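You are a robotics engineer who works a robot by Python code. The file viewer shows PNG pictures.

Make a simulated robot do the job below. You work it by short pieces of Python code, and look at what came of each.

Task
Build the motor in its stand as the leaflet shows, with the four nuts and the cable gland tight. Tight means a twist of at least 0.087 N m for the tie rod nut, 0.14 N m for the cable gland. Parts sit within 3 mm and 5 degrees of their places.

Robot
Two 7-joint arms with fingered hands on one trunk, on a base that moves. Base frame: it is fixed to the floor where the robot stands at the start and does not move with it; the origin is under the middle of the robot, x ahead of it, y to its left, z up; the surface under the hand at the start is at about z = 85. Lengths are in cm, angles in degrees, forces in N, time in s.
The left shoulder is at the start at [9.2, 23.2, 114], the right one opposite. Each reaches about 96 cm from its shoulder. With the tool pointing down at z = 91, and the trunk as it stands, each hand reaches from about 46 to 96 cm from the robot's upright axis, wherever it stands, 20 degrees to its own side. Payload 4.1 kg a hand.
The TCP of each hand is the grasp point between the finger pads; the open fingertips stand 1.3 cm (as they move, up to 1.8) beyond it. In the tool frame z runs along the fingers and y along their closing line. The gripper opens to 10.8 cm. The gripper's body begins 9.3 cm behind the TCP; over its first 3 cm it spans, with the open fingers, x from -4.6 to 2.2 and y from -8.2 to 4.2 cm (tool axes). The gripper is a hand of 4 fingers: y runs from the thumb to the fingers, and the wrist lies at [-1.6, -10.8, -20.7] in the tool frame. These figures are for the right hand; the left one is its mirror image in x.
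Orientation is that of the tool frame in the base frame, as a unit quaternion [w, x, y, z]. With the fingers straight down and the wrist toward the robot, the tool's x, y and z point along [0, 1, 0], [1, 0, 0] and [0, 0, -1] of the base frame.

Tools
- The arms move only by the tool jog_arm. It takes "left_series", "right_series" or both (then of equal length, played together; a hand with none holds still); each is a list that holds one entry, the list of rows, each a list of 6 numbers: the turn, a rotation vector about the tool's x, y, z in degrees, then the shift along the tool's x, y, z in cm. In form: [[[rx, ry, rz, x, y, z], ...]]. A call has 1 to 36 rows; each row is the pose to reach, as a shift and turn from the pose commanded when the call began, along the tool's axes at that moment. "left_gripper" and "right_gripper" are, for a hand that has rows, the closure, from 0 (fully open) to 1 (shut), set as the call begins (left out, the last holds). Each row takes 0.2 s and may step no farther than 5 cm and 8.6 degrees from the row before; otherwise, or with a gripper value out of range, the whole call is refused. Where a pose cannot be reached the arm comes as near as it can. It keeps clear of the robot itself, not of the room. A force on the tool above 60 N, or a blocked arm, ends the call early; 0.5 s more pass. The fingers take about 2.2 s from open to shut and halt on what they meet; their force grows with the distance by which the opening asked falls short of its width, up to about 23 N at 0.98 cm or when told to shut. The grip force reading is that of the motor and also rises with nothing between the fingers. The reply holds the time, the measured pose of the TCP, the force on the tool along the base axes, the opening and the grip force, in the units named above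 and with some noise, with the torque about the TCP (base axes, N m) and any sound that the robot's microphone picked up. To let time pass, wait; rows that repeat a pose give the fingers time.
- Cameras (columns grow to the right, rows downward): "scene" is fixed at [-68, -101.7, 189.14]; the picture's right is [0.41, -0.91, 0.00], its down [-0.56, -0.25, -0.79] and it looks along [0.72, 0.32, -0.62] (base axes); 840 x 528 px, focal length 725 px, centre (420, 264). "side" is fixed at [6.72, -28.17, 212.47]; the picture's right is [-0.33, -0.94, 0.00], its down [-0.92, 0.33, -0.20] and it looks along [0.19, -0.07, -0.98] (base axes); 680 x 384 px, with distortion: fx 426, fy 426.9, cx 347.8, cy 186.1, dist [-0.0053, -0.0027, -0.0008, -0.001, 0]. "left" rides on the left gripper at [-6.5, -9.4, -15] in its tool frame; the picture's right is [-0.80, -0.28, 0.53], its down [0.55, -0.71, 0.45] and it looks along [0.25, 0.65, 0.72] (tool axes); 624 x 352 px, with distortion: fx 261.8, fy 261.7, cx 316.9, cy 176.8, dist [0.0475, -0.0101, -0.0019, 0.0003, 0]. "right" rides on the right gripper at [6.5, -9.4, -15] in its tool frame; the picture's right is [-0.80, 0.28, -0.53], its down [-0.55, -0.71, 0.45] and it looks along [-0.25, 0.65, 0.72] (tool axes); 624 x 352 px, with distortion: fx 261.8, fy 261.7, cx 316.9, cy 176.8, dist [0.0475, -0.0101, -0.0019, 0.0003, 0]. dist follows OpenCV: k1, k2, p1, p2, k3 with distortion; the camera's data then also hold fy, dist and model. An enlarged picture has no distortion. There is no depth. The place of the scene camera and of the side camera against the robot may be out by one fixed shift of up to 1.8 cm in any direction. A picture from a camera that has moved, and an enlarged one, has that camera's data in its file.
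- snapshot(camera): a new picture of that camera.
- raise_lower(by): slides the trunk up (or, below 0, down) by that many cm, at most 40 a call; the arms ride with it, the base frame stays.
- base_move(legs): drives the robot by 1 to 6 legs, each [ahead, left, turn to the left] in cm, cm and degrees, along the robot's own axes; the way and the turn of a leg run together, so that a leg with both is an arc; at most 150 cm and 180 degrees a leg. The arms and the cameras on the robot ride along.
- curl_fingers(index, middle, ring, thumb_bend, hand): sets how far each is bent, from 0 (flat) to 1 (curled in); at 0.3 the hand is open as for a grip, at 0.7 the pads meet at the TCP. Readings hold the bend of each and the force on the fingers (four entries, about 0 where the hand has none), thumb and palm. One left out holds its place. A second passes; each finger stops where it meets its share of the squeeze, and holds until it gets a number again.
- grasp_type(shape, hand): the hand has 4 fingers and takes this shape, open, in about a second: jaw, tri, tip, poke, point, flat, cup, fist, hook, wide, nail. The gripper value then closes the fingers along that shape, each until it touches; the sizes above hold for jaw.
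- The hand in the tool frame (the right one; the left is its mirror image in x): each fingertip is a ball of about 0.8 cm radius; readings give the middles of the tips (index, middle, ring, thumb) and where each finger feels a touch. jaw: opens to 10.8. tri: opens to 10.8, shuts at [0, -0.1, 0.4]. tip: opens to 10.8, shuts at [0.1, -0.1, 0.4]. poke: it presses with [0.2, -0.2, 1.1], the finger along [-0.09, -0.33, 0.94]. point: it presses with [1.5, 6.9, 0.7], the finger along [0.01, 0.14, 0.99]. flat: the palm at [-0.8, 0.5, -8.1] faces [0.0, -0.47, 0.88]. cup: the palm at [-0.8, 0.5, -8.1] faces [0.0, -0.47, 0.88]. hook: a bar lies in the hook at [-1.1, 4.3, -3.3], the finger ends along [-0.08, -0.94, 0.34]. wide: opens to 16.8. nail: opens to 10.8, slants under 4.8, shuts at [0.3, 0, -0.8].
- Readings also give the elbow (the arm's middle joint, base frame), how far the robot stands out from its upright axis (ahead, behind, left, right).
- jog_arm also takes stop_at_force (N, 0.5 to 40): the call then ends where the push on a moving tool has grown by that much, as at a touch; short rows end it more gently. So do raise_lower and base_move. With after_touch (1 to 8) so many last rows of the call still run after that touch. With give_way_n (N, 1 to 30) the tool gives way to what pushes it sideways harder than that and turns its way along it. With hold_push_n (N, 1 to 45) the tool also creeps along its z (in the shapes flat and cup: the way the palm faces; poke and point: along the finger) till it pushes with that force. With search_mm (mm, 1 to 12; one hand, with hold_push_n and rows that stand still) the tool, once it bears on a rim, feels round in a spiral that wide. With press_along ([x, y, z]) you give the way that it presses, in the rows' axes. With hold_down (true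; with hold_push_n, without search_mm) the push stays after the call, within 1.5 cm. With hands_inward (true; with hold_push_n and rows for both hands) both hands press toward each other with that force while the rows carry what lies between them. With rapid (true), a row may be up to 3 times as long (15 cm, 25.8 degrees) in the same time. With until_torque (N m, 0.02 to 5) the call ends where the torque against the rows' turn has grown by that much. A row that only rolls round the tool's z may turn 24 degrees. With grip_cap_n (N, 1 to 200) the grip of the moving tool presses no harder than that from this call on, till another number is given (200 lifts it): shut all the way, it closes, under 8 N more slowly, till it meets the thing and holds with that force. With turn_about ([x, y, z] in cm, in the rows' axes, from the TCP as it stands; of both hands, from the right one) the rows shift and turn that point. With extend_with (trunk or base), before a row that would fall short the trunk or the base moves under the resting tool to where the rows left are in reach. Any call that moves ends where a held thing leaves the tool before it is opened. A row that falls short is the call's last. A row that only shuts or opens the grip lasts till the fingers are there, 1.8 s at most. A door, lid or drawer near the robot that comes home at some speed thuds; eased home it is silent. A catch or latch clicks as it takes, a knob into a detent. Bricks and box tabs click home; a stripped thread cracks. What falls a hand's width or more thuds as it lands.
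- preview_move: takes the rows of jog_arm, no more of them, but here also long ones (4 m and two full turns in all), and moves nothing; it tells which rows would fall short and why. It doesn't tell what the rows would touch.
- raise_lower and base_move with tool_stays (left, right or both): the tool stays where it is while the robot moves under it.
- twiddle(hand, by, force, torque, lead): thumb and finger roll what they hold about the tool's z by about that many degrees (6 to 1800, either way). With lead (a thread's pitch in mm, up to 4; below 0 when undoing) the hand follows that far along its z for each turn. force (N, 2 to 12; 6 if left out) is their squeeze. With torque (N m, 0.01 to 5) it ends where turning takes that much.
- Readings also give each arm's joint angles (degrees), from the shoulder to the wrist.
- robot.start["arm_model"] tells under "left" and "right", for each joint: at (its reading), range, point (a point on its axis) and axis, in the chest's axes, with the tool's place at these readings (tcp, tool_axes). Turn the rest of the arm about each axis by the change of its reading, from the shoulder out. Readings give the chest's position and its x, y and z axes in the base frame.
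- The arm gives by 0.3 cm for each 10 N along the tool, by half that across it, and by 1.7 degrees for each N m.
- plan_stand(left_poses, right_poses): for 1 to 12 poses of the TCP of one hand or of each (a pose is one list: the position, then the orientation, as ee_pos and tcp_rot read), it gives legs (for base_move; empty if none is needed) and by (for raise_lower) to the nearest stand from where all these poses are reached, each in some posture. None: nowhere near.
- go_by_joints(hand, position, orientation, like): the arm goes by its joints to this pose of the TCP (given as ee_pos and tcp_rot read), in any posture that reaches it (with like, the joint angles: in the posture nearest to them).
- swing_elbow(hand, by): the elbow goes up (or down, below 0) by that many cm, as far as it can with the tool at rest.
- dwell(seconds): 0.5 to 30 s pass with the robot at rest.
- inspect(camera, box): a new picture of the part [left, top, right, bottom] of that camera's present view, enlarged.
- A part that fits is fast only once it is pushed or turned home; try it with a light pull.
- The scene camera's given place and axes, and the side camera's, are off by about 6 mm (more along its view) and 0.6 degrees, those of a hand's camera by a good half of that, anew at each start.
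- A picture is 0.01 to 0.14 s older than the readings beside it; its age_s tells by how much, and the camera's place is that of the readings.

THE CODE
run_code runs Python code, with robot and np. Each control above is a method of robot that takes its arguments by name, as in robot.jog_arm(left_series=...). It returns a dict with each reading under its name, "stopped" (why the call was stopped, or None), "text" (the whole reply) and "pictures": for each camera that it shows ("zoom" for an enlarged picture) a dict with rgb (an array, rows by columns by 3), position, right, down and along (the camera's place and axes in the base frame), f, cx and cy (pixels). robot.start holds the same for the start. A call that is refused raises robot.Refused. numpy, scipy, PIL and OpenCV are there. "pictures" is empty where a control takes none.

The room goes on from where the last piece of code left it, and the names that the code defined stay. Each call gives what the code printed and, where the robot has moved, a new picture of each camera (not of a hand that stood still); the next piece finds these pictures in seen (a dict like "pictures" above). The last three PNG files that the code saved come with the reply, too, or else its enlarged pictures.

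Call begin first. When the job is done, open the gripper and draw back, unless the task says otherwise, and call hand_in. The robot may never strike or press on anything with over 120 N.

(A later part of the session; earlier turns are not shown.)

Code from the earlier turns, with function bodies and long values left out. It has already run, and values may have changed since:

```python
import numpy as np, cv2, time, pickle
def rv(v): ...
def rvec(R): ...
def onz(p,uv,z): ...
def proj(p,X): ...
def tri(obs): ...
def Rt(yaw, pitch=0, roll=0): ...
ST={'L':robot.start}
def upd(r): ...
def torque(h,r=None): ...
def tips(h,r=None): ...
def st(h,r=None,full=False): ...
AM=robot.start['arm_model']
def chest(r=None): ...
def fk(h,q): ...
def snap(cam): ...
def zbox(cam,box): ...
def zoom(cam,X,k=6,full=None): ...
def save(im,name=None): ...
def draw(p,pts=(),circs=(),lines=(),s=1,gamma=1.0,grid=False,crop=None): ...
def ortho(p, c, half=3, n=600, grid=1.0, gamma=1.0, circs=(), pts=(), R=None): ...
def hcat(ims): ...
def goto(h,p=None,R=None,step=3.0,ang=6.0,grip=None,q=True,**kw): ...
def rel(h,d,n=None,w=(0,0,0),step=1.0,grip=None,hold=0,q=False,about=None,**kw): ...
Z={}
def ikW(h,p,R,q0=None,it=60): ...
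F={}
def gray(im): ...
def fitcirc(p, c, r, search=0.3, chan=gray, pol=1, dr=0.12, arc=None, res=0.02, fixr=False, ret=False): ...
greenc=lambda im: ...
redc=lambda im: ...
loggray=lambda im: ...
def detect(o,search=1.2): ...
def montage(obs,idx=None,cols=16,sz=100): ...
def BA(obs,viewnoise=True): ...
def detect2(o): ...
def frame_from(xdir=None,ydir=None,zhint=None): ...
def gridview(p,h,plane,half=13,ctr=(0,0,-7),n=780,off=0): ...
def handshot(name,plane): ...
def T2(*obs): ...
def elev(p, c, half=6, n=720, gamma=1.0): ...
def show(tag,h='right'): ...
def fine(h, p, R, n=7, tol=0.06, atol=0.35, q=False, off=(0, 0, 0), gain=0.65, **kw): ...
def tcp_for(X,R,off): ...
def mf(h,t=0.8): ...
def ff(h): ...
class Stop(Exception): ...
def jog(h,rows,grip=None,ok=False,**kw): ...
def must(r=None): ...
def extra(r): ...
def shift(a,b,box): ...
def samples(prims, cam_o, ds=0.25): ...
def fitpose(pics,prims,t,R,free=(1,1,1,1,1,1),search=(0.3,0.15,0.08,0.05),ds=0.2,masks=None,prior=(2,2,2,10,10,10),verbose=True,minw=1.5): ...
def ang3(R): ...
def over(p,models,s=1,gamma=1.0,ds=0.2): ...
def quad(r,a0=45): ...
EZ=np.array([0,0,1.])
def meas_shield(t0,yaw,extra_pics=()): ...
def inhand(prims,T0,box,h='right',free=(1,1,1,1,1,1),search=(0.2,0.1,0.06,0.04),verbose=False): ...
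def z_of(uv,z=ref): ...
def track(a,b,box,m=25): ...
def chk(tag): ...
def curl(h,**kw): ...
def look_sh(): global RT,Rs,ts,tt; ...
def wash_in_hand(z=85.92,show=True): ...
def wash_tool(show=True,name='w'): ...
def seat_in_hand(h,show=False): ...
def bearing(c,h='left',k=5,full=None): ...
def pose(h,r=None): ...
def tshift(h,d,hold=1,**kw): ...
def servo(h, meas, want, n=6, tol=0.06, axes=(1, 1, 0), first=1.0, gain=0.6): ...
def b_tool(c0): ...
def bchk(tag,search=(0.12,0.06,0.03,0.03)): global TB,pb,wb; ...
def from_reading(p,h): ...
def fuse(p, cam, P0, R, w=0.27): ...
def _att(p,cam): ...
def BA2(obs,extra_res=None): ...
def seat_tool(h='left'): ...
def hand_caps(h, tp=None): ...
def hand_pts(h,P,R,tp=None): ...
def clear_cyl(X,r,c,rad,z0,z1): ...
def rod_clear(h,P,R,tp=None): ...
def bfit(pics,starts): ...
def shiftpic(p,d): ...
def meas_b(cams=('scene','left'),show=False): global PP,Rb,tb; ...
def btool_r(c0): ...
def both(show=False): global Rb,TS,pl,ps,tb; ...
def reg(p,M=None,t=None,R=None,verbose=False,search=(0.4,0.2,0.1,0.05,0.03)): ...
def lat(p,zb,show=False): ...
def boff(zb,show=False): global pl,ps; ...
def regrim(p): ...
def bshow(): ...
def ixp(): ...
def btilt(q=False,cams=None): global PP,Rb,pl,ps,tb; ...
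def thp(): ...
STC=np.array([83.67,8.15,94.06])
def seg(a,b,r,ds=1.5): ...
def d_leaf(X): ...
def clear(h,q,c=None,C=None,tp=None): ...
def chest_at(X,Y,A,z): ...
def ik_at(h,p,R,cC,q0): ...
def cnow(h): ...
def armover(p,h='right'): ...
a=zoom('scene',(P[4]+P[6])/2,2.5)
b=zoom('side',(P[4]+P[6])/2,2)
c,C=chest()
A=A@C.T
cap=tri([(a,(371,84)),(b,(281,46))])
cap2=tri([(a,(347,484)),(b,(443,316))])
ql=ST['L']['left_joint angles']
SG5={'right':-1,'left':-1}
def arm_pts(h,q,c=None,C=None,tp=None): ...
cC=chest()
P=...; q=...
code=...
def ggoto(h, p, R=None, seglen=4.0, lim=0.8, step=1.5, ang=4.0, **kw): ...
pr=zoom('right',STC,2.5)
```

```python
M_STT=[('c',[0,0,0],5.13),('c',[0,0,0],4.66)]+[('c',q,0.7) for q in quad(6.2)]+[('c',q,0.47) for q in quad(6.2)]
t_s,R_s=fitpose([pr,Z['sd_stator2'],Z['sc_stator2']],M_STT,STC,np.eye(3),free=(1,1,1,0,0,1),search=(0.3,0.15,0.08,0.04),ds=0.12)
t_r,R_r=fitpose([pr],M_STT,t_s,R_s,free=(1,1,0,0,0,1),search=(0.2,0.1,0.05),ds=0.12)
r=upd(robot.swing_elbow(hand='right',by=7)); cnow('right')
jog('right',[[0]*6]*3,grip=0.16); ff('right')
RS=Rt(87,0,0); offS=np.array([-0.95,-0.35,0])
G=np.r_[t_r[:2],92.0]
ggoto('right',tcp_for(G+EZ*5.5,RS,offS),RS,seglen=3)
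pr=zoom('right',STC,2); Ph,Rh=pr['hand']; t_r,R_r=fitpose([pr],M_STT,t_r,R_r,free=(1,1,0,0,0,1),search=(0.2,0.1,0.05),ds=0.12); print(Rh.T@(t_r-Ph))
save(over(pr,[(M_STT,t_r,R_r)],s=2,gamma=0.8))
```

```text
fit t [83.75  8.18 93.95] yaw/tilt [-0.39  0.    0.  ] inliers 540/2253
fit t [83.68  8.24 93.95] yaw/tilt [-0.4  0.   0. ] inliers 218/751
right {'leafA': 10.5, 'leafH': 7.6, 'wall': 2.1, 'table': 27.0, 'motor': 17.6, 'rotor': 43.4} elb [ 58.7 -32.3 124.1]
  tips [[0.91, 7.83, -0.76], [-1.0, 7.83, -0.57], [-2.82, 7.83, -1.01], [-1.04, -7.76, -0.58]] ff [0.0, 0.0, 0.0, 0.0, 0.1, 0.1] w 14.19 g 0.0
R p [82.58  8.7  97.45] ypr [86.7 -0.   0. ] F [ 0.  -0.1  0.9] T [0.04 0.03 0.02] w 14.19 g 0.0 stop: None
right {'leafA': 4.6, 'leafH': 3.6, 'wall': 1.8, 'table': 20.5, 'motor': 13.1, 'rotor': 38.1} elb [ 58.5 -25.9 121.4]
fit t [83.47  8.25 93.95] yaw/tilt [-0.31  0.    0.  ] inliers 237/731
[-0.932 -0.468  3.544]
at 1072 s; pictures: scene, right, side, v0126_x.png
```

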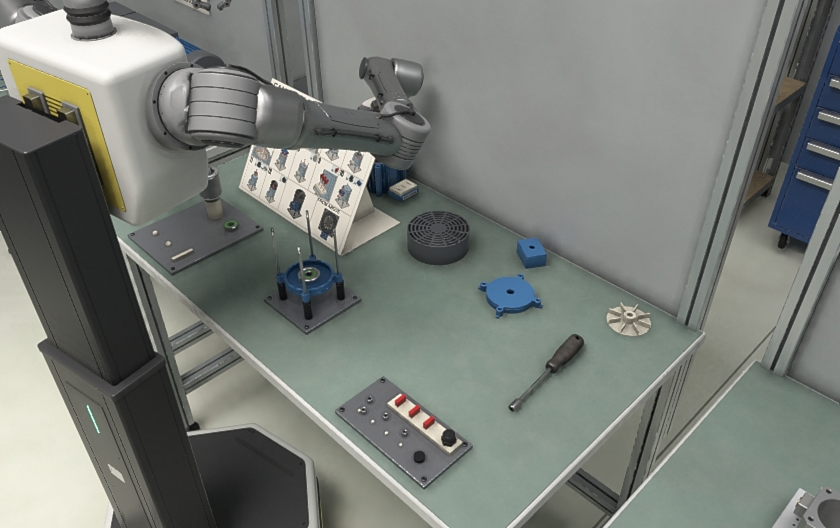

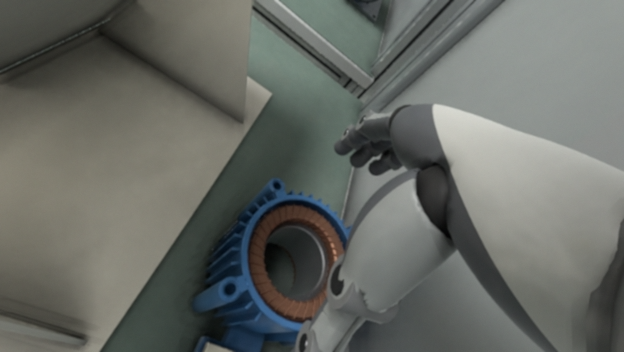

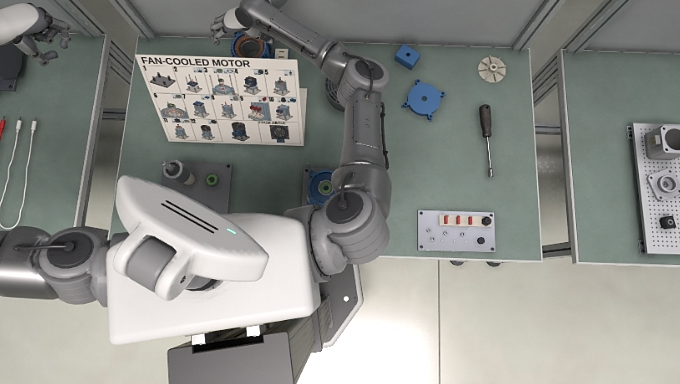

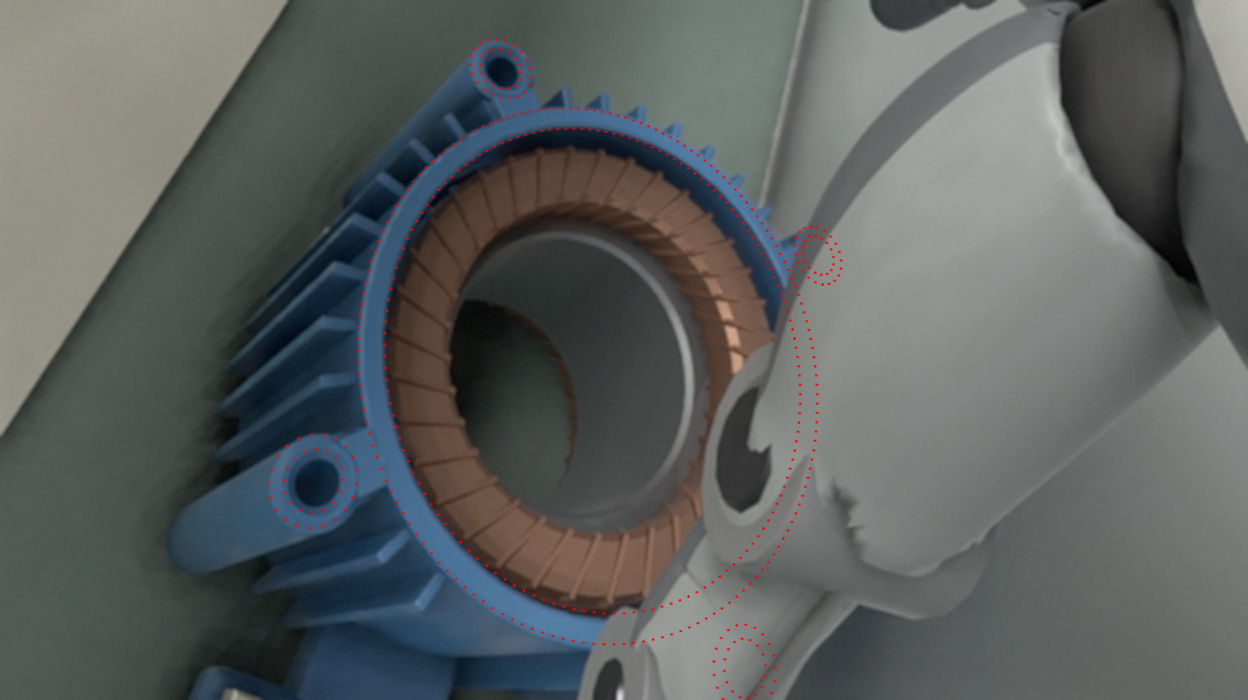

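```python
r=upd(robot.swing_elbow(hand='right',by=5)); cnow('right')
P,R=pose('right')
ggoto('right',P+[0,-0.1,-5.5],RS,seglen=2,step=0.7,stop_at_force=5)
f0=mf('right',1.0); print(f0)
jog('right',[[0]*6]*4,grip=0.27); ff('right'); print(extra(ST['L']))
jog('right',[[0]*6]*6,grip=1.0,grip_cap_n=6); ff('right'); print(extra(ST['L']))
jog('right',[[0]*6]*1,grip_cap_n=200)
curl('right',index=0.6,middle=0.6,ring=0.6,thumb_bend=0.7)
print(mf('right',0.8)-f0)
pr=zoom('right',STC,2); save(draw(pr,s=2,gamma=0.8))
```

```text
right {'leafA': 6.7, 'leafH': 3.5, 'wall': 1.9, 'table': 20.5, 'motor': 18.8, 'rotor': 37.9} elb [ 60.5 -27.1 126.7]
R p [82.59  8.67 92.1 ] ypr [87.2  0.1  0.1] F [-0.5  0.5  0.5] T [0.04 0.05 0.01] w 14.2 g 0.1 stop: None
right {'leafA': 2.7, 'leafH': 4.7, 'wall': 1.8, 'table': 15.1, 'motor': 15.1, 'rotor': 36.7} elb [ 59.7 -24.9 123.5]
[-0.296 -0.039 -0.37 ]
  tips [[0.86, 6.98, -0.16], [-1.05, 6.89, 0.18], [-2.69, 6.88, -0.42], [-0.77, -6.9, -0.25]] ff [0.0, 0.0, 0.0, 0.0, 1.6, 0.0] w 12.24 g 0.0
right_touch: [-, -, -, [-0.7, -6.13, -1.87]]
  tips [[0.88, 6.11, 0.3], [-1.01, 5.96, 0.46], [-2.85, 5.76, -0.04], [-0.81, -6.72, -0.24]] ff [4.0, 2.7, 1.5, 0.1, 10.0, 0.0] w 11.57 g 6.1
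right_touch: [[0.69, 5.12, -1.77], [-0.88, 5.32, 0.4], [-2.51, 5.21, 0.01], [-0.73, -5.97, -1.36]]
R p [82.61  8.37 92.15] ypr [87.2 -0.   0.1] F [-0.8 -5.9  2.6] T [-0.04 -0.06  0.03] w 11.24 g 23.0 stop: None
  tips [[1.01, 5.91, 0.32], [-0.94, 6.14, 0.35], [-2.8, 5.75, 0.08], [-0.79, -6.65, -0.14]] ff [4.2, 8.2, 7.1, 0.1, 26.2, 0.0] w 11.24 g 23.0
   bend [0.32, 0.31, 0.33, 0.37] right_touch: [[0.81, 5.21, -1.7], [-0.86, 5.61, 0.44], [-2.66, 5.27, 0.03], [-0.69, -5.85, -1.71]]
[-1.083 -6.275  4.25 ]
at 1085 s; pictures: scene, right, side, v0127_x.png
```

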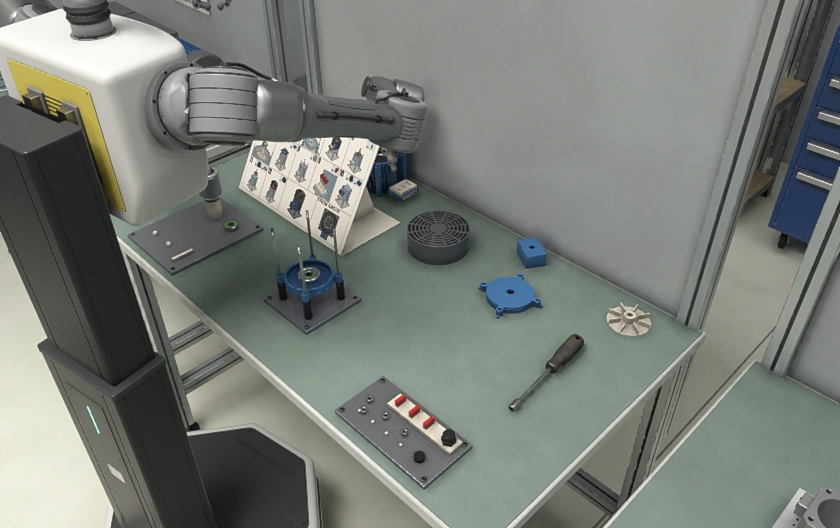

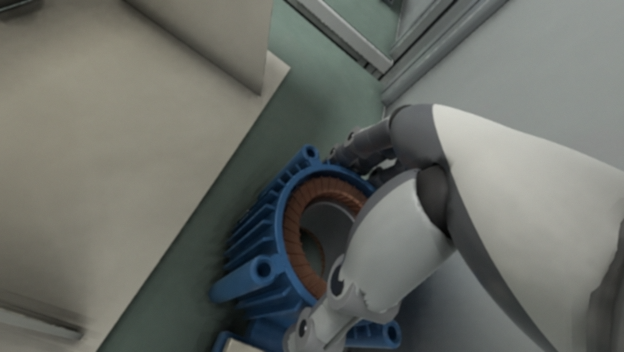

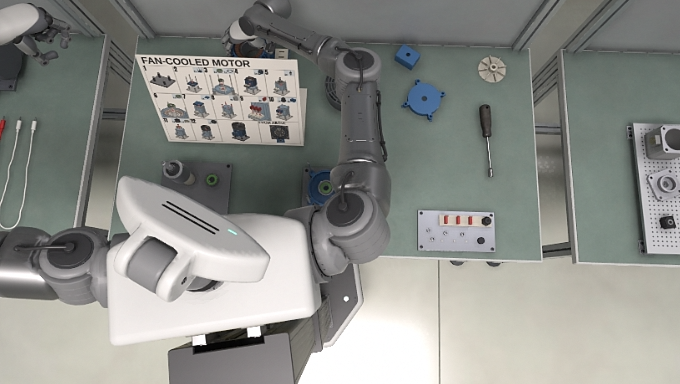

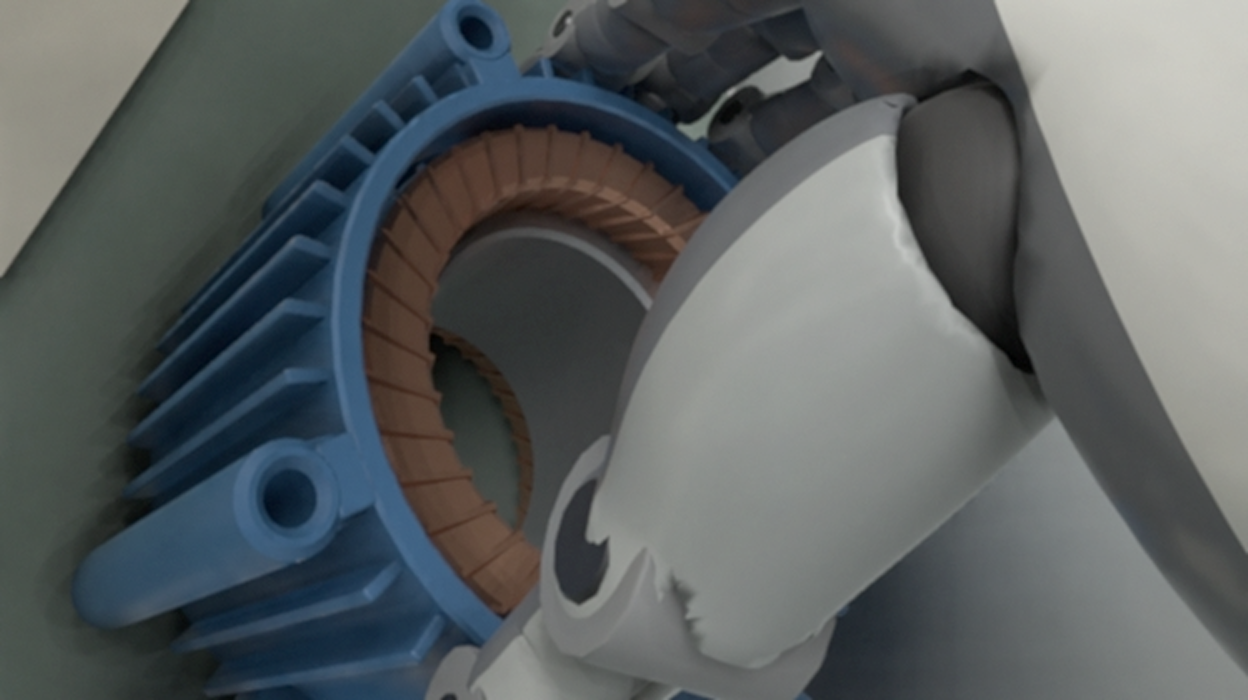

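```python
def stool(t0=None,R0_=None,k=2):
    global t_r,R_r,pr
    pr=zoom('right',t_r,k); Ph,Rh=pr['hand']
    t_r,R_r=fitpose([pr],M_STT,t_r,R_r,search=(0.3,0.15,0.08,0.04),ds=0.12,verbose=False); return Rh.T@(t_r-Ph)
rel('right',[0,-0.1,0],hold=1,q=True); print(np.round(stool(),2))
for i in range(12):
    rel('right',[0,0,0.1],hold=1,q=True,ok=True); f=mf('right',0.5)-f0; ts_=stool()
    print(i,np.round(f,1),np.round(torque('right'),2),'z',round(pose('right')[0][2],2),'stator',np.round(t_r,2),np.round(ang3(R_r),1),'in tool',np.round(ts_,2),ST['L']['right_finger forces'],ST['L']['stopped'])
    if ST['L']['stopped'] or t_r[2]>94.3 or (i>3 and ts_[2]>-1.3): break
print(extra(ST['L']))
```

```text
[-1.   -0.28 -1.81]
0 [-0.5 -4.1  1.9] [-0.02 -0.04  0.04] z 92.16 stator [83.54  8.12 93.99] [-0.5  0.1 -0.7] in tool [-1.   -0.28 -1.81] [4.1, 8.3, 7.3, 0.0, 24.2, 0.0] None
1 [-0.1 -4.5 -0.1] [-0.01  0.01  0.03] z 92.17 stator [83.61  8.27 93.97] [-0.4  0.  -0.7] in tool [-1.01 -0.27 -1.79] [3.8, 8.3, 7.4, 0.0, 24.1, 0.0] None
2 [ 0.3 -4.3 -0.2] [-0.03 -0.    0.01] z 92.17 stator [83.61  8.26 93.98] [-0.5  0.1 -0.7] in tool [-1.01 -0.29 -1.8 ] [3.9, 8.4, 7.4, 0.0, 24.0, 0.0] None
3 [-0.8 -2.4 -1.9] [0.01 0.04 0.05] z 92.19 stator [83.61  8.25 93.99] [-0.5  0.  -0.7] in tool [-1.   -0.27 -1.79] [4.3, 8.6, 7.7, 0.0, 23.2, 0.1] None
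4 [ 0.9 -3.1 -3.8] [0.02 0.02 0.05] z 92.21 stator [83.62  8.25 94.  ] [-0.6 -0.1 -0.6] in tool [-1.02 -0.26 -1.77] [4.1, 8.6, 7.8, 0.1, 22.8, 0.1] None
5 [-0.4 -3.9 -5.6] [0.02 0.05 0.06] z 92.22 stator [83.61  8.23 94.01] [-0.6 -0.1 -0.6] in tool [-1.01 -0.28 -1.77] [3.8, 8.4, 7.7, 0.0, 24.0, 0.0] None
6 [-1.8 -3.1 -7.3] [ 0.06  0.07 -0.02] z 92.3 stator [83.54  8.32 94.06] [-0.6 -0.1 -0.5] in tool [-0.99 -0.28 -1.76] [4.0, 8.6, 7.7, 0.0, 23.1, 0.0] None
7 [ 0.1 -3.6 -8.1] [0.15 0.04 0.04] z 92.31 stator [83.53  8.32 94.05] [-0.7 -0.1 -0.5] in tool [-1.   -0.28 -1.74] [3.9, 8.5, 7.7, 0.1, 23.2, 0.0] None
8 [  0.7  -3.1 -10.5] [0.2  0.08 0.04] z 92.33 stator [83.57  8.23 94.07] [-0.6 -0.2 -0.2] in tool [-1.   -0.27 -1.71] [3.7, 8.7, 7.9, 0.0, 22.2, 0.0] None
9 [  1.   -2.9 -12.4] [ 0.26  0.1  -0.03] z 92.54 stator [83.49  8.19 94.19] [-0.7 -0.3 -0.2] in tool [-0.99 -0.28 -1.64] [3.2, 8.7, 8.0, 0.0, 21.6, 0.0] None
10 [  0.8  -2.8 -12.5] [ 0.26  0.09 -0.09] z 92.52 stator [83.53  8.11 94.12] [-0.8 -0.2  0.2] in tool [-0.98 -0.34 -1.57] [2.6, 8.5, 7.9, 0.0, 20.8, 0.0] None
11 [  0.5  -2.8 -11.7] [ 0.28  0.12 -0.07] z 92.81 stator [83.47  8.1  94.31] [-0.8 -0.4  0.3] in tool [-0.98 -0.37 -1.51] [2.7, 8.4, 7.9, 0.0, 20.7, 0.0] None
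right_touch: [[0.82, 5.24, -1.15], [-0.94, 5.63, 0.5], [-2.71, 5.43, 0.08], [-0.66, -5.82, -1.27]]
at 1098 s; pictures: scene, right, side, 2861_zoom.png, 2865_zoom.png, 2869_zoom.png
```

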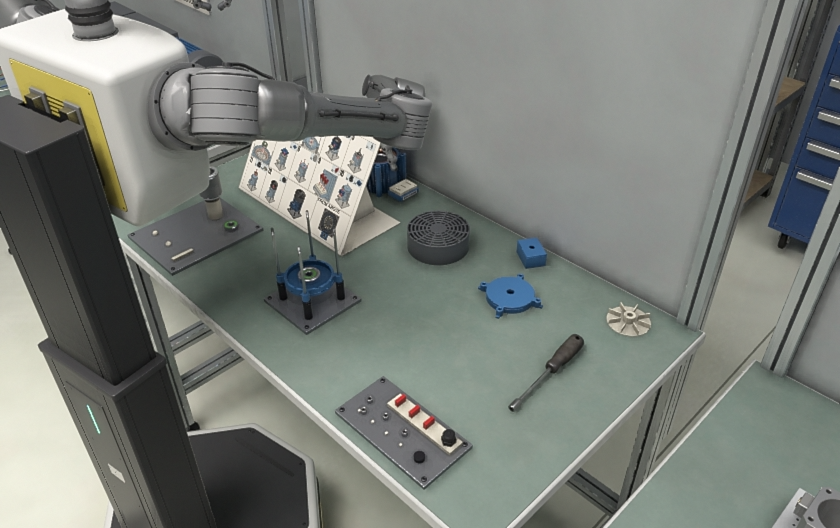

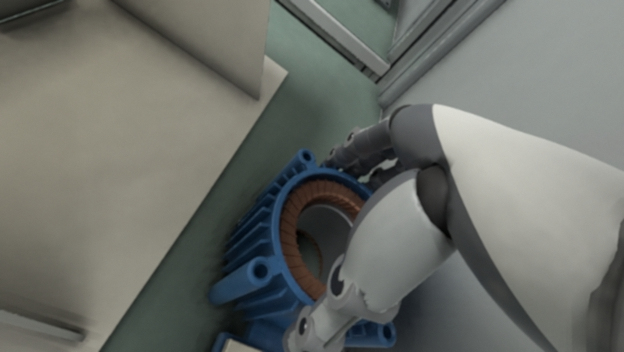

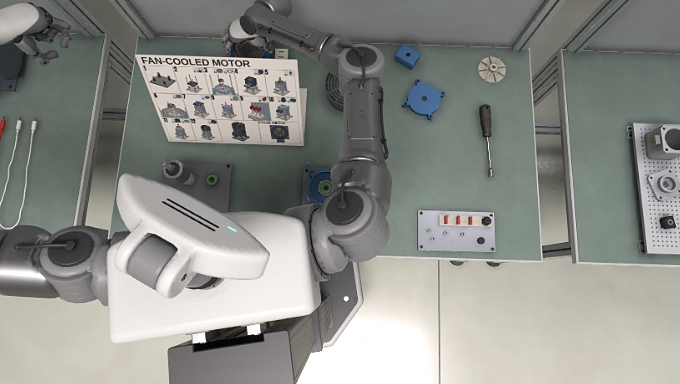

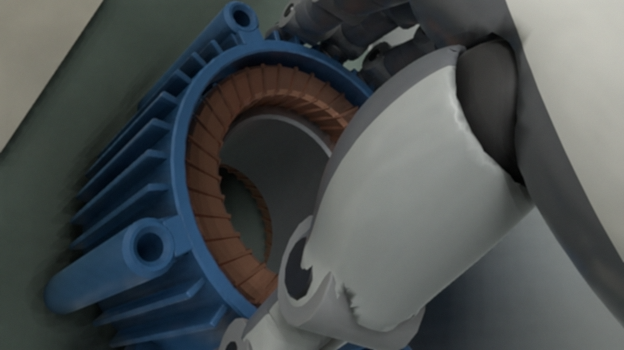

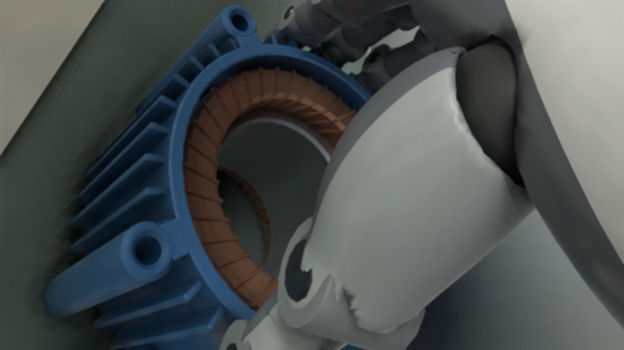

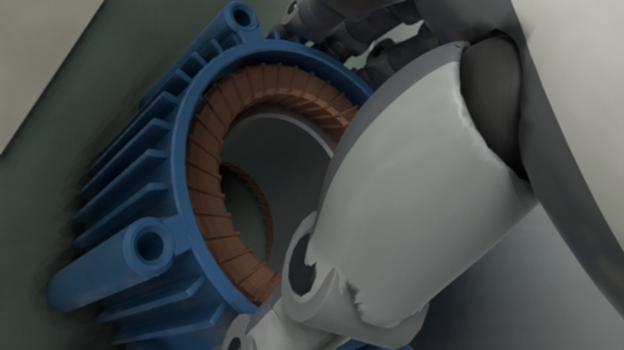

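```python
a0=Z['sc_stator']; a1=zbox('scene',[0,0,140,88]) if False else zoom('scene',onz(a0,(420,264),90),6)
f=mf('right',1.0)-f0; print(np.round(f,1),np.round(torque('right'),2),np.round(stool(),2))
def elev2(p,c,half=6,n=500):
    return ortho(p,c,half,n,grid=0,gamma=0.8,R=np.array([[0,0,1.],[-0.75,0.66,0],[0.66,0.75,0]]).T)
c=np.array([82,2,87.5]); i0=elev2(a0,c); i1=elev2(a1,c)
d=np.dstack([gray(i0),gray(i1),gray(i1)]).astype(np.uint8)
save(hcat([i0,i1,d]))
rel('right',[0,0,-0.5],hold=1,step=0.1); print(mf('right',0.5)-f0,np.round(stool(),2))
```

```text
[  0.9  -2.7 -11. ] [ 0.25  0.13 -0.07] [-0.99 -0.32 -1.42]
R p [82.65  8.46 92.67] ypr [87.   0.3  0.2] F [-1.8 -4.8 -1.9] T [ 0.22 -0.01 -0.05] w 11.07 g 20.8 stop: None
    right_touch: [[0.92, 5.27, -1.2], [-0.98, 5.57, 0.43], [-2.72, 5.32, 0.04], [-0.68, -5.81, -1.29]]
[-1.656 -4.727 -2.2  ] [-0.94 -0.37 -1.53]
at 1101 s; pictures: scene, side, v0128_x.png
```

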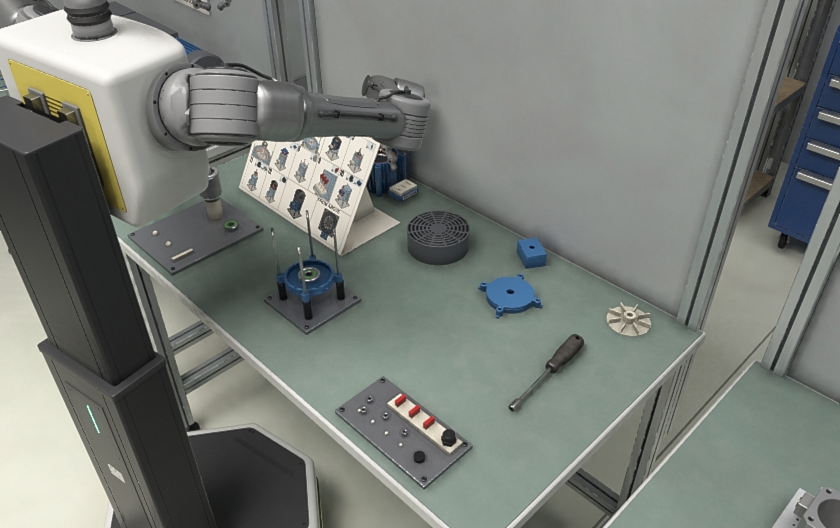

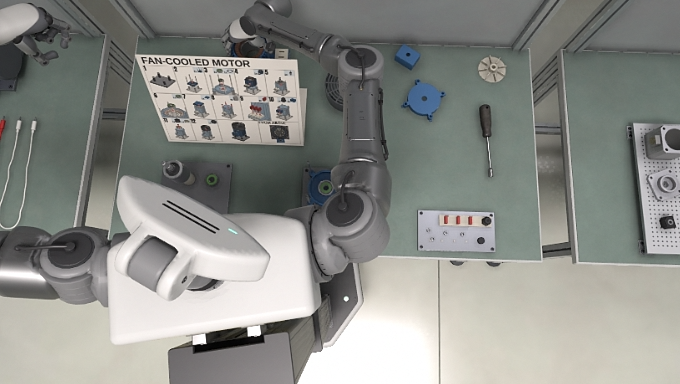

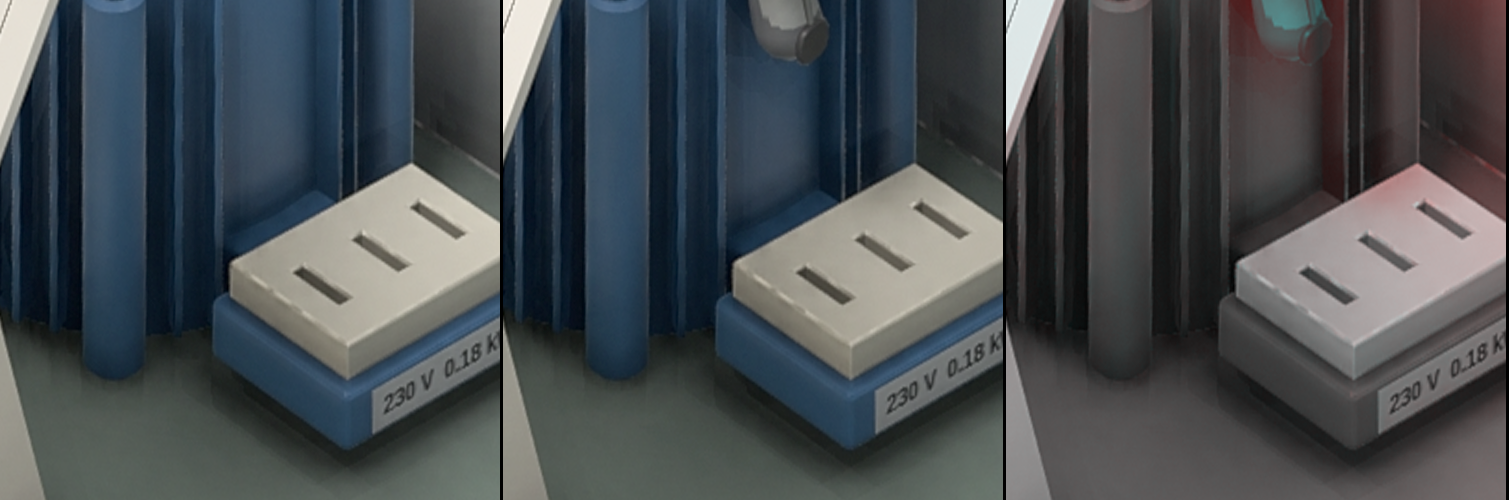

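```python
EDGE=np.array([83.6,13.8,85.15])
def blockz():
    a1=zoom('scene',onz(a0,(420,264),90),6); i1=gray(elev2(a1,c)); i0g=gray(i0)
    s,resp=cv2.phaseCorrelate(i0g[170:400,220:490].copy(),i1[170:400,220:490].copy(),cv2.createHanningWindow((270,230),cv2.CV_32F)); return np.round(np.array(s)*12/500,2)
t0_=np.mean([torque('right')],0)
for i in range(12):
    rel('right',[0,0,0],w=[-0.45,0,0],about=EDGE,hold=1,q=True,ok=True); f=mf('right',0.5)-f0; T=torque('right')*100; P,R=pose('right')
    M=-(T+np.cross(P-EDGE,f))[0]
    print(i,np.round(f,1),np.round(T),'M %.0f'%M,'block',blockz(),np.round(stool(),2),ST['L']['right_finger forces'],ST['L']['stopped'])
    if ST['L']['stopped'] or abs(blockz()[1])>0.25 or np.linalg.norm(f)>24: break
```

```text
0 [-3.8 -6.8 -2. ] [39. -0. -5.] M -100 block [ 0. -0.] [-0.94 -0.37 -1.52] [3.1, 7.7, 7.1, 0.0, 23.5, 0.1] None
1 [-1.8 -7.6 -3.9] [52.  2. -2.] M -130 block [ 0. -0.] [-0.95 -0.36 -1.47] [2.8, 7.8, 7.0, 0.0, 23.6, 0.0] None
2 [-2.2 -8.  -4.1] [71. -1. -1.] M -153 block [-0. -0.] [-0.95 -0.36 -1.42] [2.8, 7.7, 6.9, 0.1, 24.0, 0.1] None
3 [-4.3 -9.  -4.4] [ 74.  -2. -17.] M -165 block [ 0.01 -0.05] [-0.94 -0.39 -1.44] [2.6, 7.6, 6.7, 0.0, 25.2, 0.0] None
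4 [-2.9 -8.7 -4. ] [72. -3. -3.] M -160 block [ 0.01 -0.01] [-0.93 -0.44 -1.46] [2.6, 7.7, 6.7, 0.1, 24.1, 0.1] None
5 [-1.  -9.5 -4.8] [68.  1. -5.] M -164 block [ 0.   -0.09] [-0.9  -0.62 -1.65] [2.2, 7.3, 6.6, 0.0, 24.5, 0.0] None
6 [ -2.3 -10.6  -3.8] [61.  1. -5.] M -160 block [-0.01 -0.19] [-0.9  -0.66 -1.61] [1.9, 7.2, 6.3, 0.1, 24.6, 0.0] None
7 [ -3.  -11.4  -2.2] [ 47.  -5. -14.] M -146 block [ 0.01 -0.03] [-0.92 -0.65 -1.39] [1.7, 7.3, 6.3, 0.0, 24.9, 0.0] None
8 [ -1.7 -12.1  -1.8] [ 44.  -3. -25.] M -148 block [ 0.01 -0.03] [-0.92 -0.65 -1.3 ] [1.6, 7.8, 6.7, 0.0, 26.2, 0.0] None
9 [ -1.9 -11.3  -1. ] [ 29.  -1. -11.] M -123 block [ 0.01 -0.03] [-0.92 -0.73 -1.26] [1.8, 6.7, 5.9, 0.0, 23.6, 0.0] None
10 [ -1.5 -11.   -0.5] [17. -1. -7.] M -107 block [ 0.01 -0.02] [-0.92 -0.79 -1.17] [1.5, 6.4, 5.4, 0.1, 22.8, 0.1] None
11 [ -2.4 -11.8  -1.2] [ 11.  -4. -19.] M -111 block [ 0.01 -0.02] [-0.92 -0.83 -1.08] [1.9, 7.1, 5.2, 0.0, 23.9, 0.1] None
at 1113 s; pictures: scene, right, side, 2972_zoom.png, 2974_zoom.png, 2976_zoom.png
```

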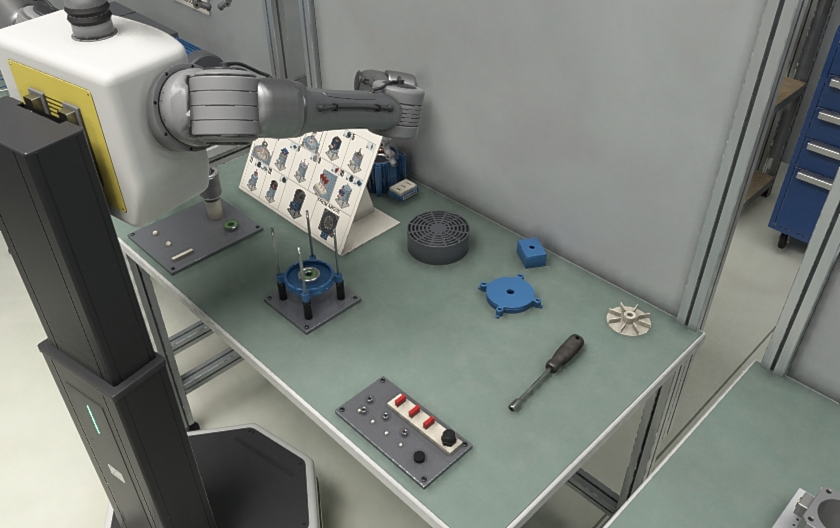

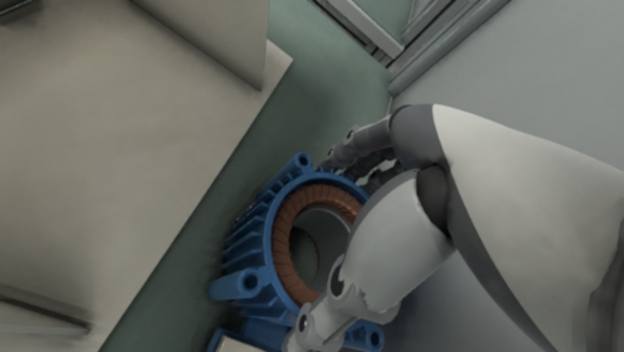

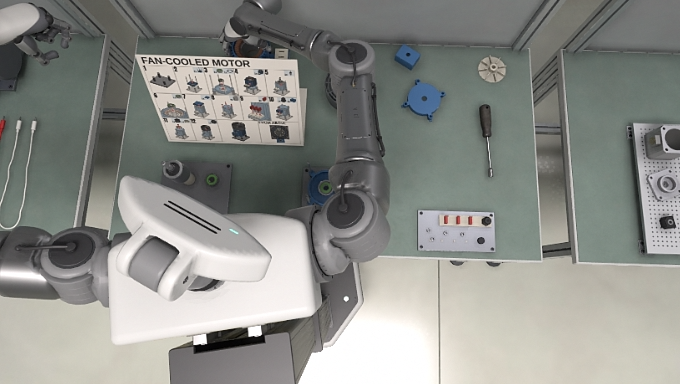

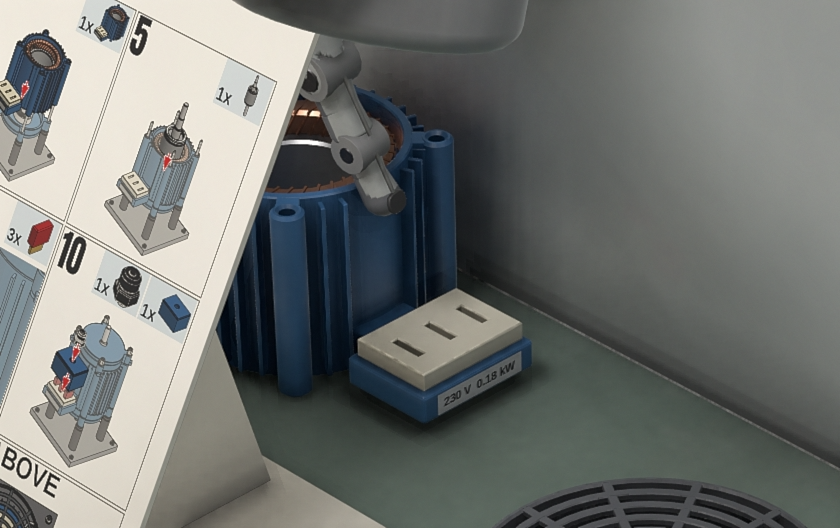

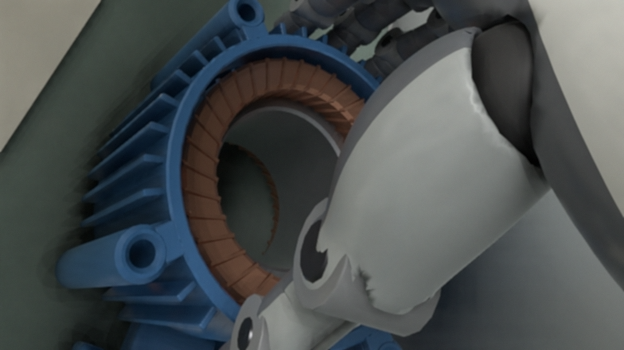

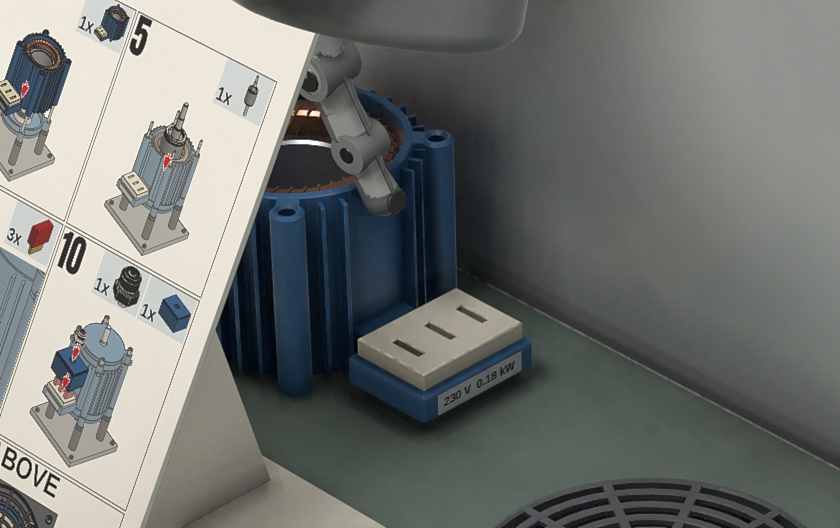

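```python
rel('right',[0,0,0],w=[3.0,0,0],about=EDGE,n=6,hold=1,ok=True); print(mf('right',0.5)-f0)
curl('right',index=0.2,middle=0.2,ring=0.2,thumb_bend=0.0)
jog('right',[[0]*6]*4,grip=0.14); ff('right'); print(extra(ST['L']))
P,R=pose('right')
ggoto('right',P+[0,-0.2,6],Rt(87),seglen=2,step=0.8)
ggoto('right',[78,-14,104],Rt(75),seglen=5)
ggoto('right',[70,-30,104],Rt(50),seglen=6)
pr=snap('right'); CV=np.array([75,-22.5,89.5]); a=zoom('right',CV,2.5); b=zoom('side',CV,6)
save(hcat([draw(a,grid=True,gamma=0.8),draw(b,grid=True,gamma=0.8)])); Z['r_cover']=a; Z['sd_cover']=b; save(draw(Z['sc_cover'],grid=True,gamma=0.8))
```

```text
R p [82.62  8.8  93.14] ypr [86.8 -3.6 -0.3] F [-0.2 -4.7  3.9] T [-0.64  0.01 -0.2 ] w 10.95 g 19.1 stop: None
    right_touch: [[1.03, 4.85, 0.35], [-0.9, 5.31, 0.49], [-2.76, 5.05, 0.09], [-0.84, -6.25, -0.29]]
[-1.112 -3.855  4.23 ]
R p [82.58  9.01 93.07] ypr [87.2 -2.7 -0.2] F [ 0.6  0.9 -0.5] T [ 0.03 -0.01  0.03] w 14.36 g 0.2 stop: None
  tips [[0.97, 7.54, -0.22], [-1.04, 8.05, 0.11], [-3.04, 7.86, -0.48], [-0.99, -8.32, -0.76]] ff [0.0, 0.0, 0.1, 0.0, 0.0, 0.0] w 14.36 g 0.2
   bend [0.22, 0.2, 0.2, 0.0] 
  tips [[0.93, 8.08, -0.79], [-0.95, 7.97, -0.87], [-2.69, 8.15, -1.1], [-0.9, -7.76, -0.44]] ff [0.0, 0.0, 0.0, 0.0, 0.0, 0.0] w 14.48 g 0.1

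R p [82.62  8.6  99.09] ypr [86.9  0.1  0.2] F [-0.4  0.   0.3] T [ 0.   -0.01 -0.03] w 14.48 g 0.0 stop: None
right {'leafA': 7.9, 'leafH': 4.2, 'wall': 1.7, 'table': 22.0, 'motor': 20.0, 'rotor': 38.8} elb [ 60.7 -27.6 128.1]
R p [ 77.72 -13.81 103.73] ypr [75.   0.   0.3] F [ 0.5 -0.5 -0.1] T [-0.03 -0.01  0.  ] w 14.49 g 0.0 stop: None
    
R p [ 77.72 -13.81 103.73] ypr [75.   0.   0.3] F [ 0.5 -0.5 -0.1] T [-0.03 -0.01  0.  ] w 14.49 g 0.0 stop: None
right {'leafA': 11.7, 'leafH': 5.7, 'wall': 7.8, 'table': 26.9, 'motor': 26.7, 'rotor': 50.8} elb [ 53.3 -49.1 133.2]
R p [ 69.75 -30.02 103.98] ypr [50.  -0.1  0.1] F [ 0.1 -0.6 -0.1] T [ 0.02 -0.03 -0.02] w 14.49 g 0.1 stop: None
right {'leafA': 24.3, 'leafH': 14.0, 'wall': 13.0, 'table': 27.0, 'motor': 22.2, 'rotor': 53.3} elb [ 40.  -60.  138.7]
at 1132 s; pictures: scene, right, side, v0129_x.png, v0130_x.png
```

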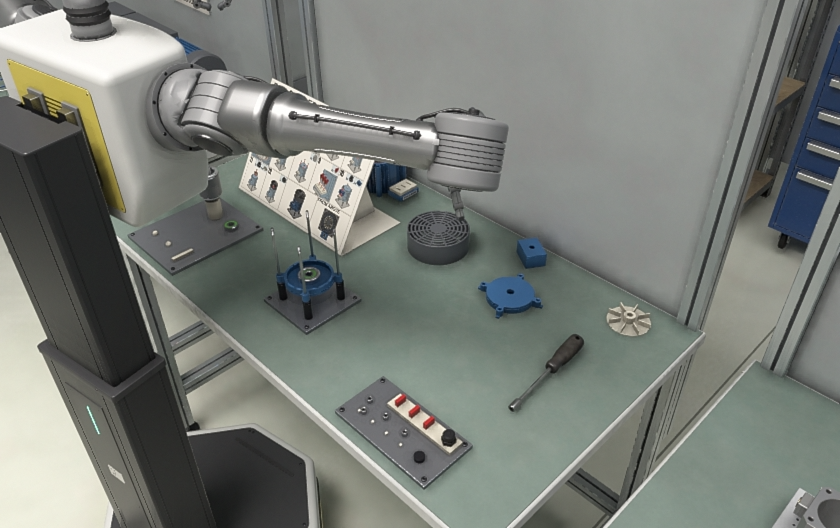

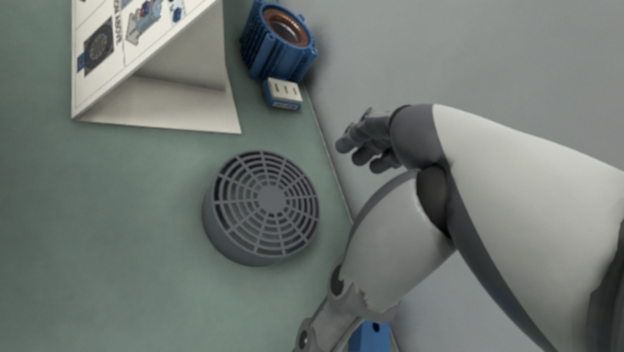

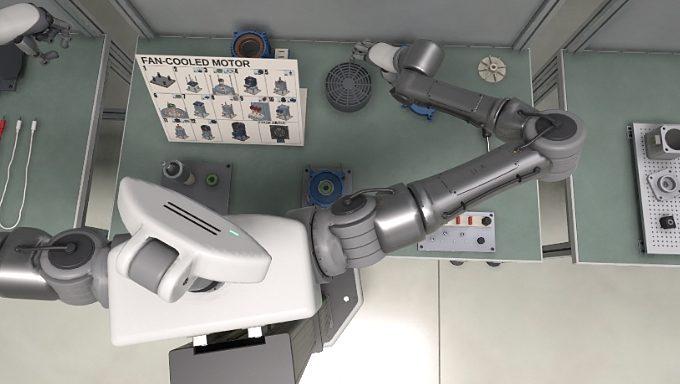

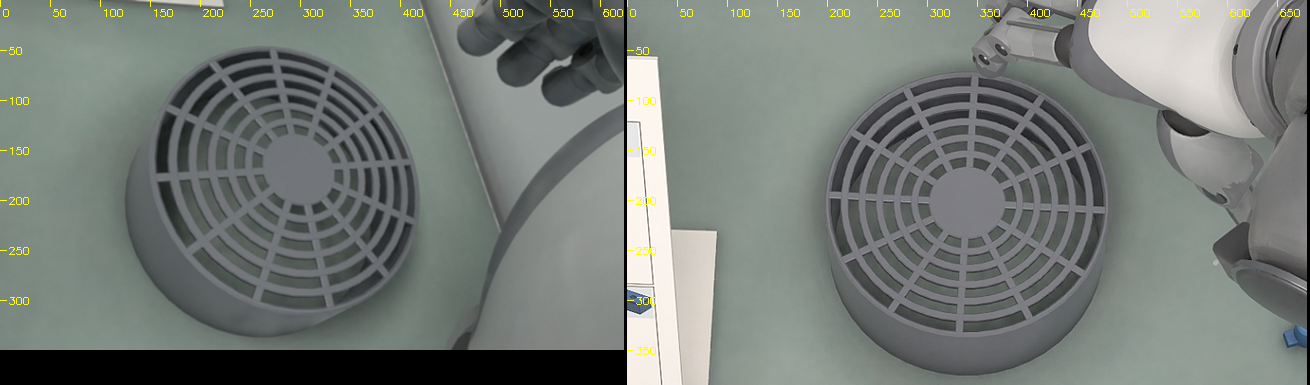

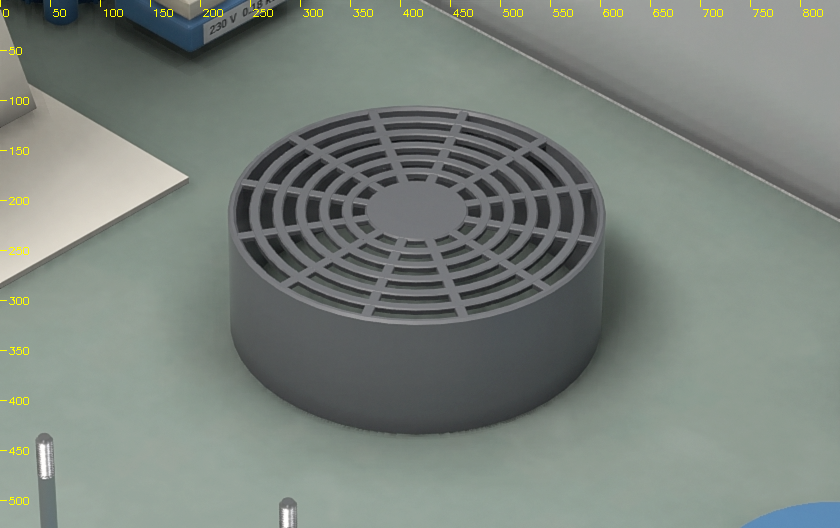

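```python
sc_=Z['sc_cover']
c0=tri([(a,(298,169)),(b,(340,202)),(sc_,(416,210))]); print(c0); c0=c0[0]
for p in (a,b,sc_):
    print(p['cam'],fitcirc(p,c0,1.95,search=0.3,chan=loggray,pol=0,dr=0.2),fitcirc(p,c0,7.45,search=0.2,chan=loggray,pol=0,dr=0.3))
print(onz(sc_,(417,433),85.15)-c0)
CV=c0.copy(); F['cover0']=CV.copy()
save(ortho(b,CV,9,700,circs=[(CV,7.45)]))
```

```text
(array([ 74.037, -22.471,  90.429]), array([0.133, 0.067, 0.07 ]))
right (array([ 73.985, -22.379,  90.429]), np.float64(1.9891847753871859), np.float64(0.014530549774727657)) (array([ 73.951, -22.411,  90.429]), np.float64(6.9771905316073495), np.float64(0.01180354531762498))
side (array([ 74.081, -22.482,  90.429]), np.float64(1.9759263515455345), np.float64(0.012789420072766068)) (array([ 74.053, -22.489,  90.429]), np.float64(7.029069531337081), np.float64(0.01710559252712134))
scene (array([ 74.066, -22.545,  90.429]), np.float64(2.0142688090007392), np.float64(0.015238116836881655)) (array([ 74.031, -22.578,  90.429]), np.float64(7.32542653020957), np.float64(0.008970960254286989))
[-5.144 -5.144 -5.279]
at 1132 s; pictures: v0131_x.png
```

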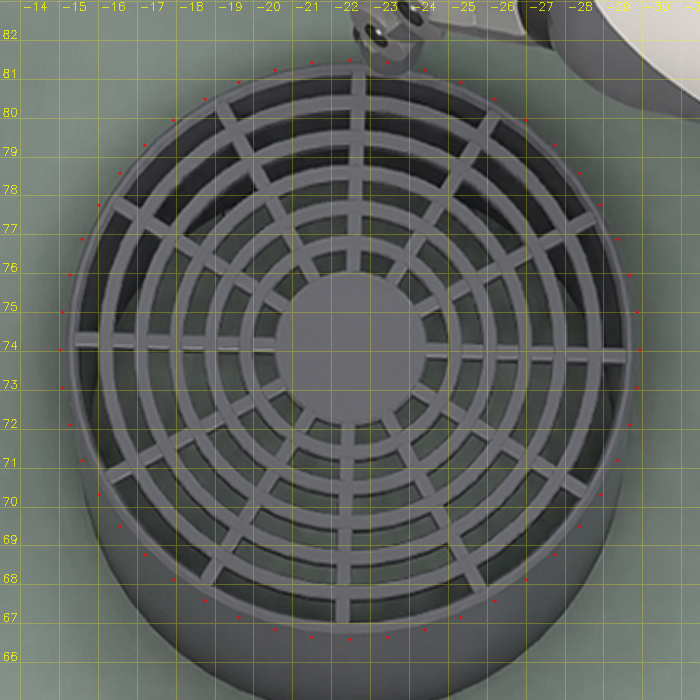

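```python
CV=np.array([74.04,-22.48,90.43]); RC=Rt(40)
jog('right',[[0]*6]*4,grip=0.03); ff('right')
offC=np.array([-0.95,0.1,-1.75])
ggoto('right',tcp_for(CV+EZ*4,RC,offC),RC,seglen=6)
fine('right',CV+EZ*2.5,RC,off=offC,tol=0.12)
f0=mf('right',0.8)
rel('right',[0,0,-2.5],step=0.6,stop_at_force=3); must()
jog('right',[[0]*6]*8,grip=1.0,grip_cap_n=8); st('right'); ff('right'); print(extra(ST['L']))
print(np.round(tips('right')-CV,2))
a=zoom('scene',CV,5); save(draw(a,gamma=0.8))
```

```text
tips [[0.94, 8.89, -1.67], [-1.0, 8.93, -1.68], [-2.73, 8.93, -1.93], [-1.0, -8.95, -1.56]] ff [0.1, 0.0, 0.0, 0.0, 0.0, 0.0] w 16.33 g 0.1
R p [ 73.17 -21.83  92.6 ] ypr [40.  -0.2  0.1] F [0.7 0.1 0.9] T [ 0.01 -0.04  0.03] w 16.34 g 0.0 stop: None
right {'leafA': 13.8, 'leafH': 11.3, 'wall': 8.3, 'table': 15.7, 'motor': 11.9, 'rotor': 48.6} elb [ 43.9 -54.5 123.9]
fine 5 err [-0.08  0.07  0.05] R p [ 73.27 -21.75  91.23] ypr [40.  -0.2  0.1] F [ 0.6  0.7 -0.4] T [ 0.01  0.01 -0.04] w 16.34 g 0.2 stop: None
R p [ 73.36 -21.82  88.8 ] ypr [40.  -0.2  0.1] F [-0.2 -0.2 -0.4] T [-0.01 -0.01  0.02] w 16.34 g 0.0 stop: None
R p [ 73.33 -21.69  88.96] ypr [40.  -0.2  0.1] F [3.3 1.5 3.1] T [-0.05  0.07  0.02] w 14.84 g 5.3 stop: None
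  tips [[0.76, 7.78, -0.74], [-0.94, 7.93, -0.73], [-2.69, 7.8, -0.99], [-0.96, -8.49, -1.28]] ff [2.6, 2.4, 2.1, 0.0, 4.1, 0.0] w 14.84 g 5.3
right_touch: [[0.76, 7.07, -1.4], [-0.94, 7.4, -0.74], [-2.6, 7.17, -1.13], [-0.75, -7.12, -1.42]]
[[ 4.77  6.37 -0.76]
 [ 5.98  5.16 -0.77]
 [ 7.    3.74 -0.52]
 [-6.59 -5.4  -0.16]]
at 1145 s; pictures: scene, right, side, v0132_x.png
```

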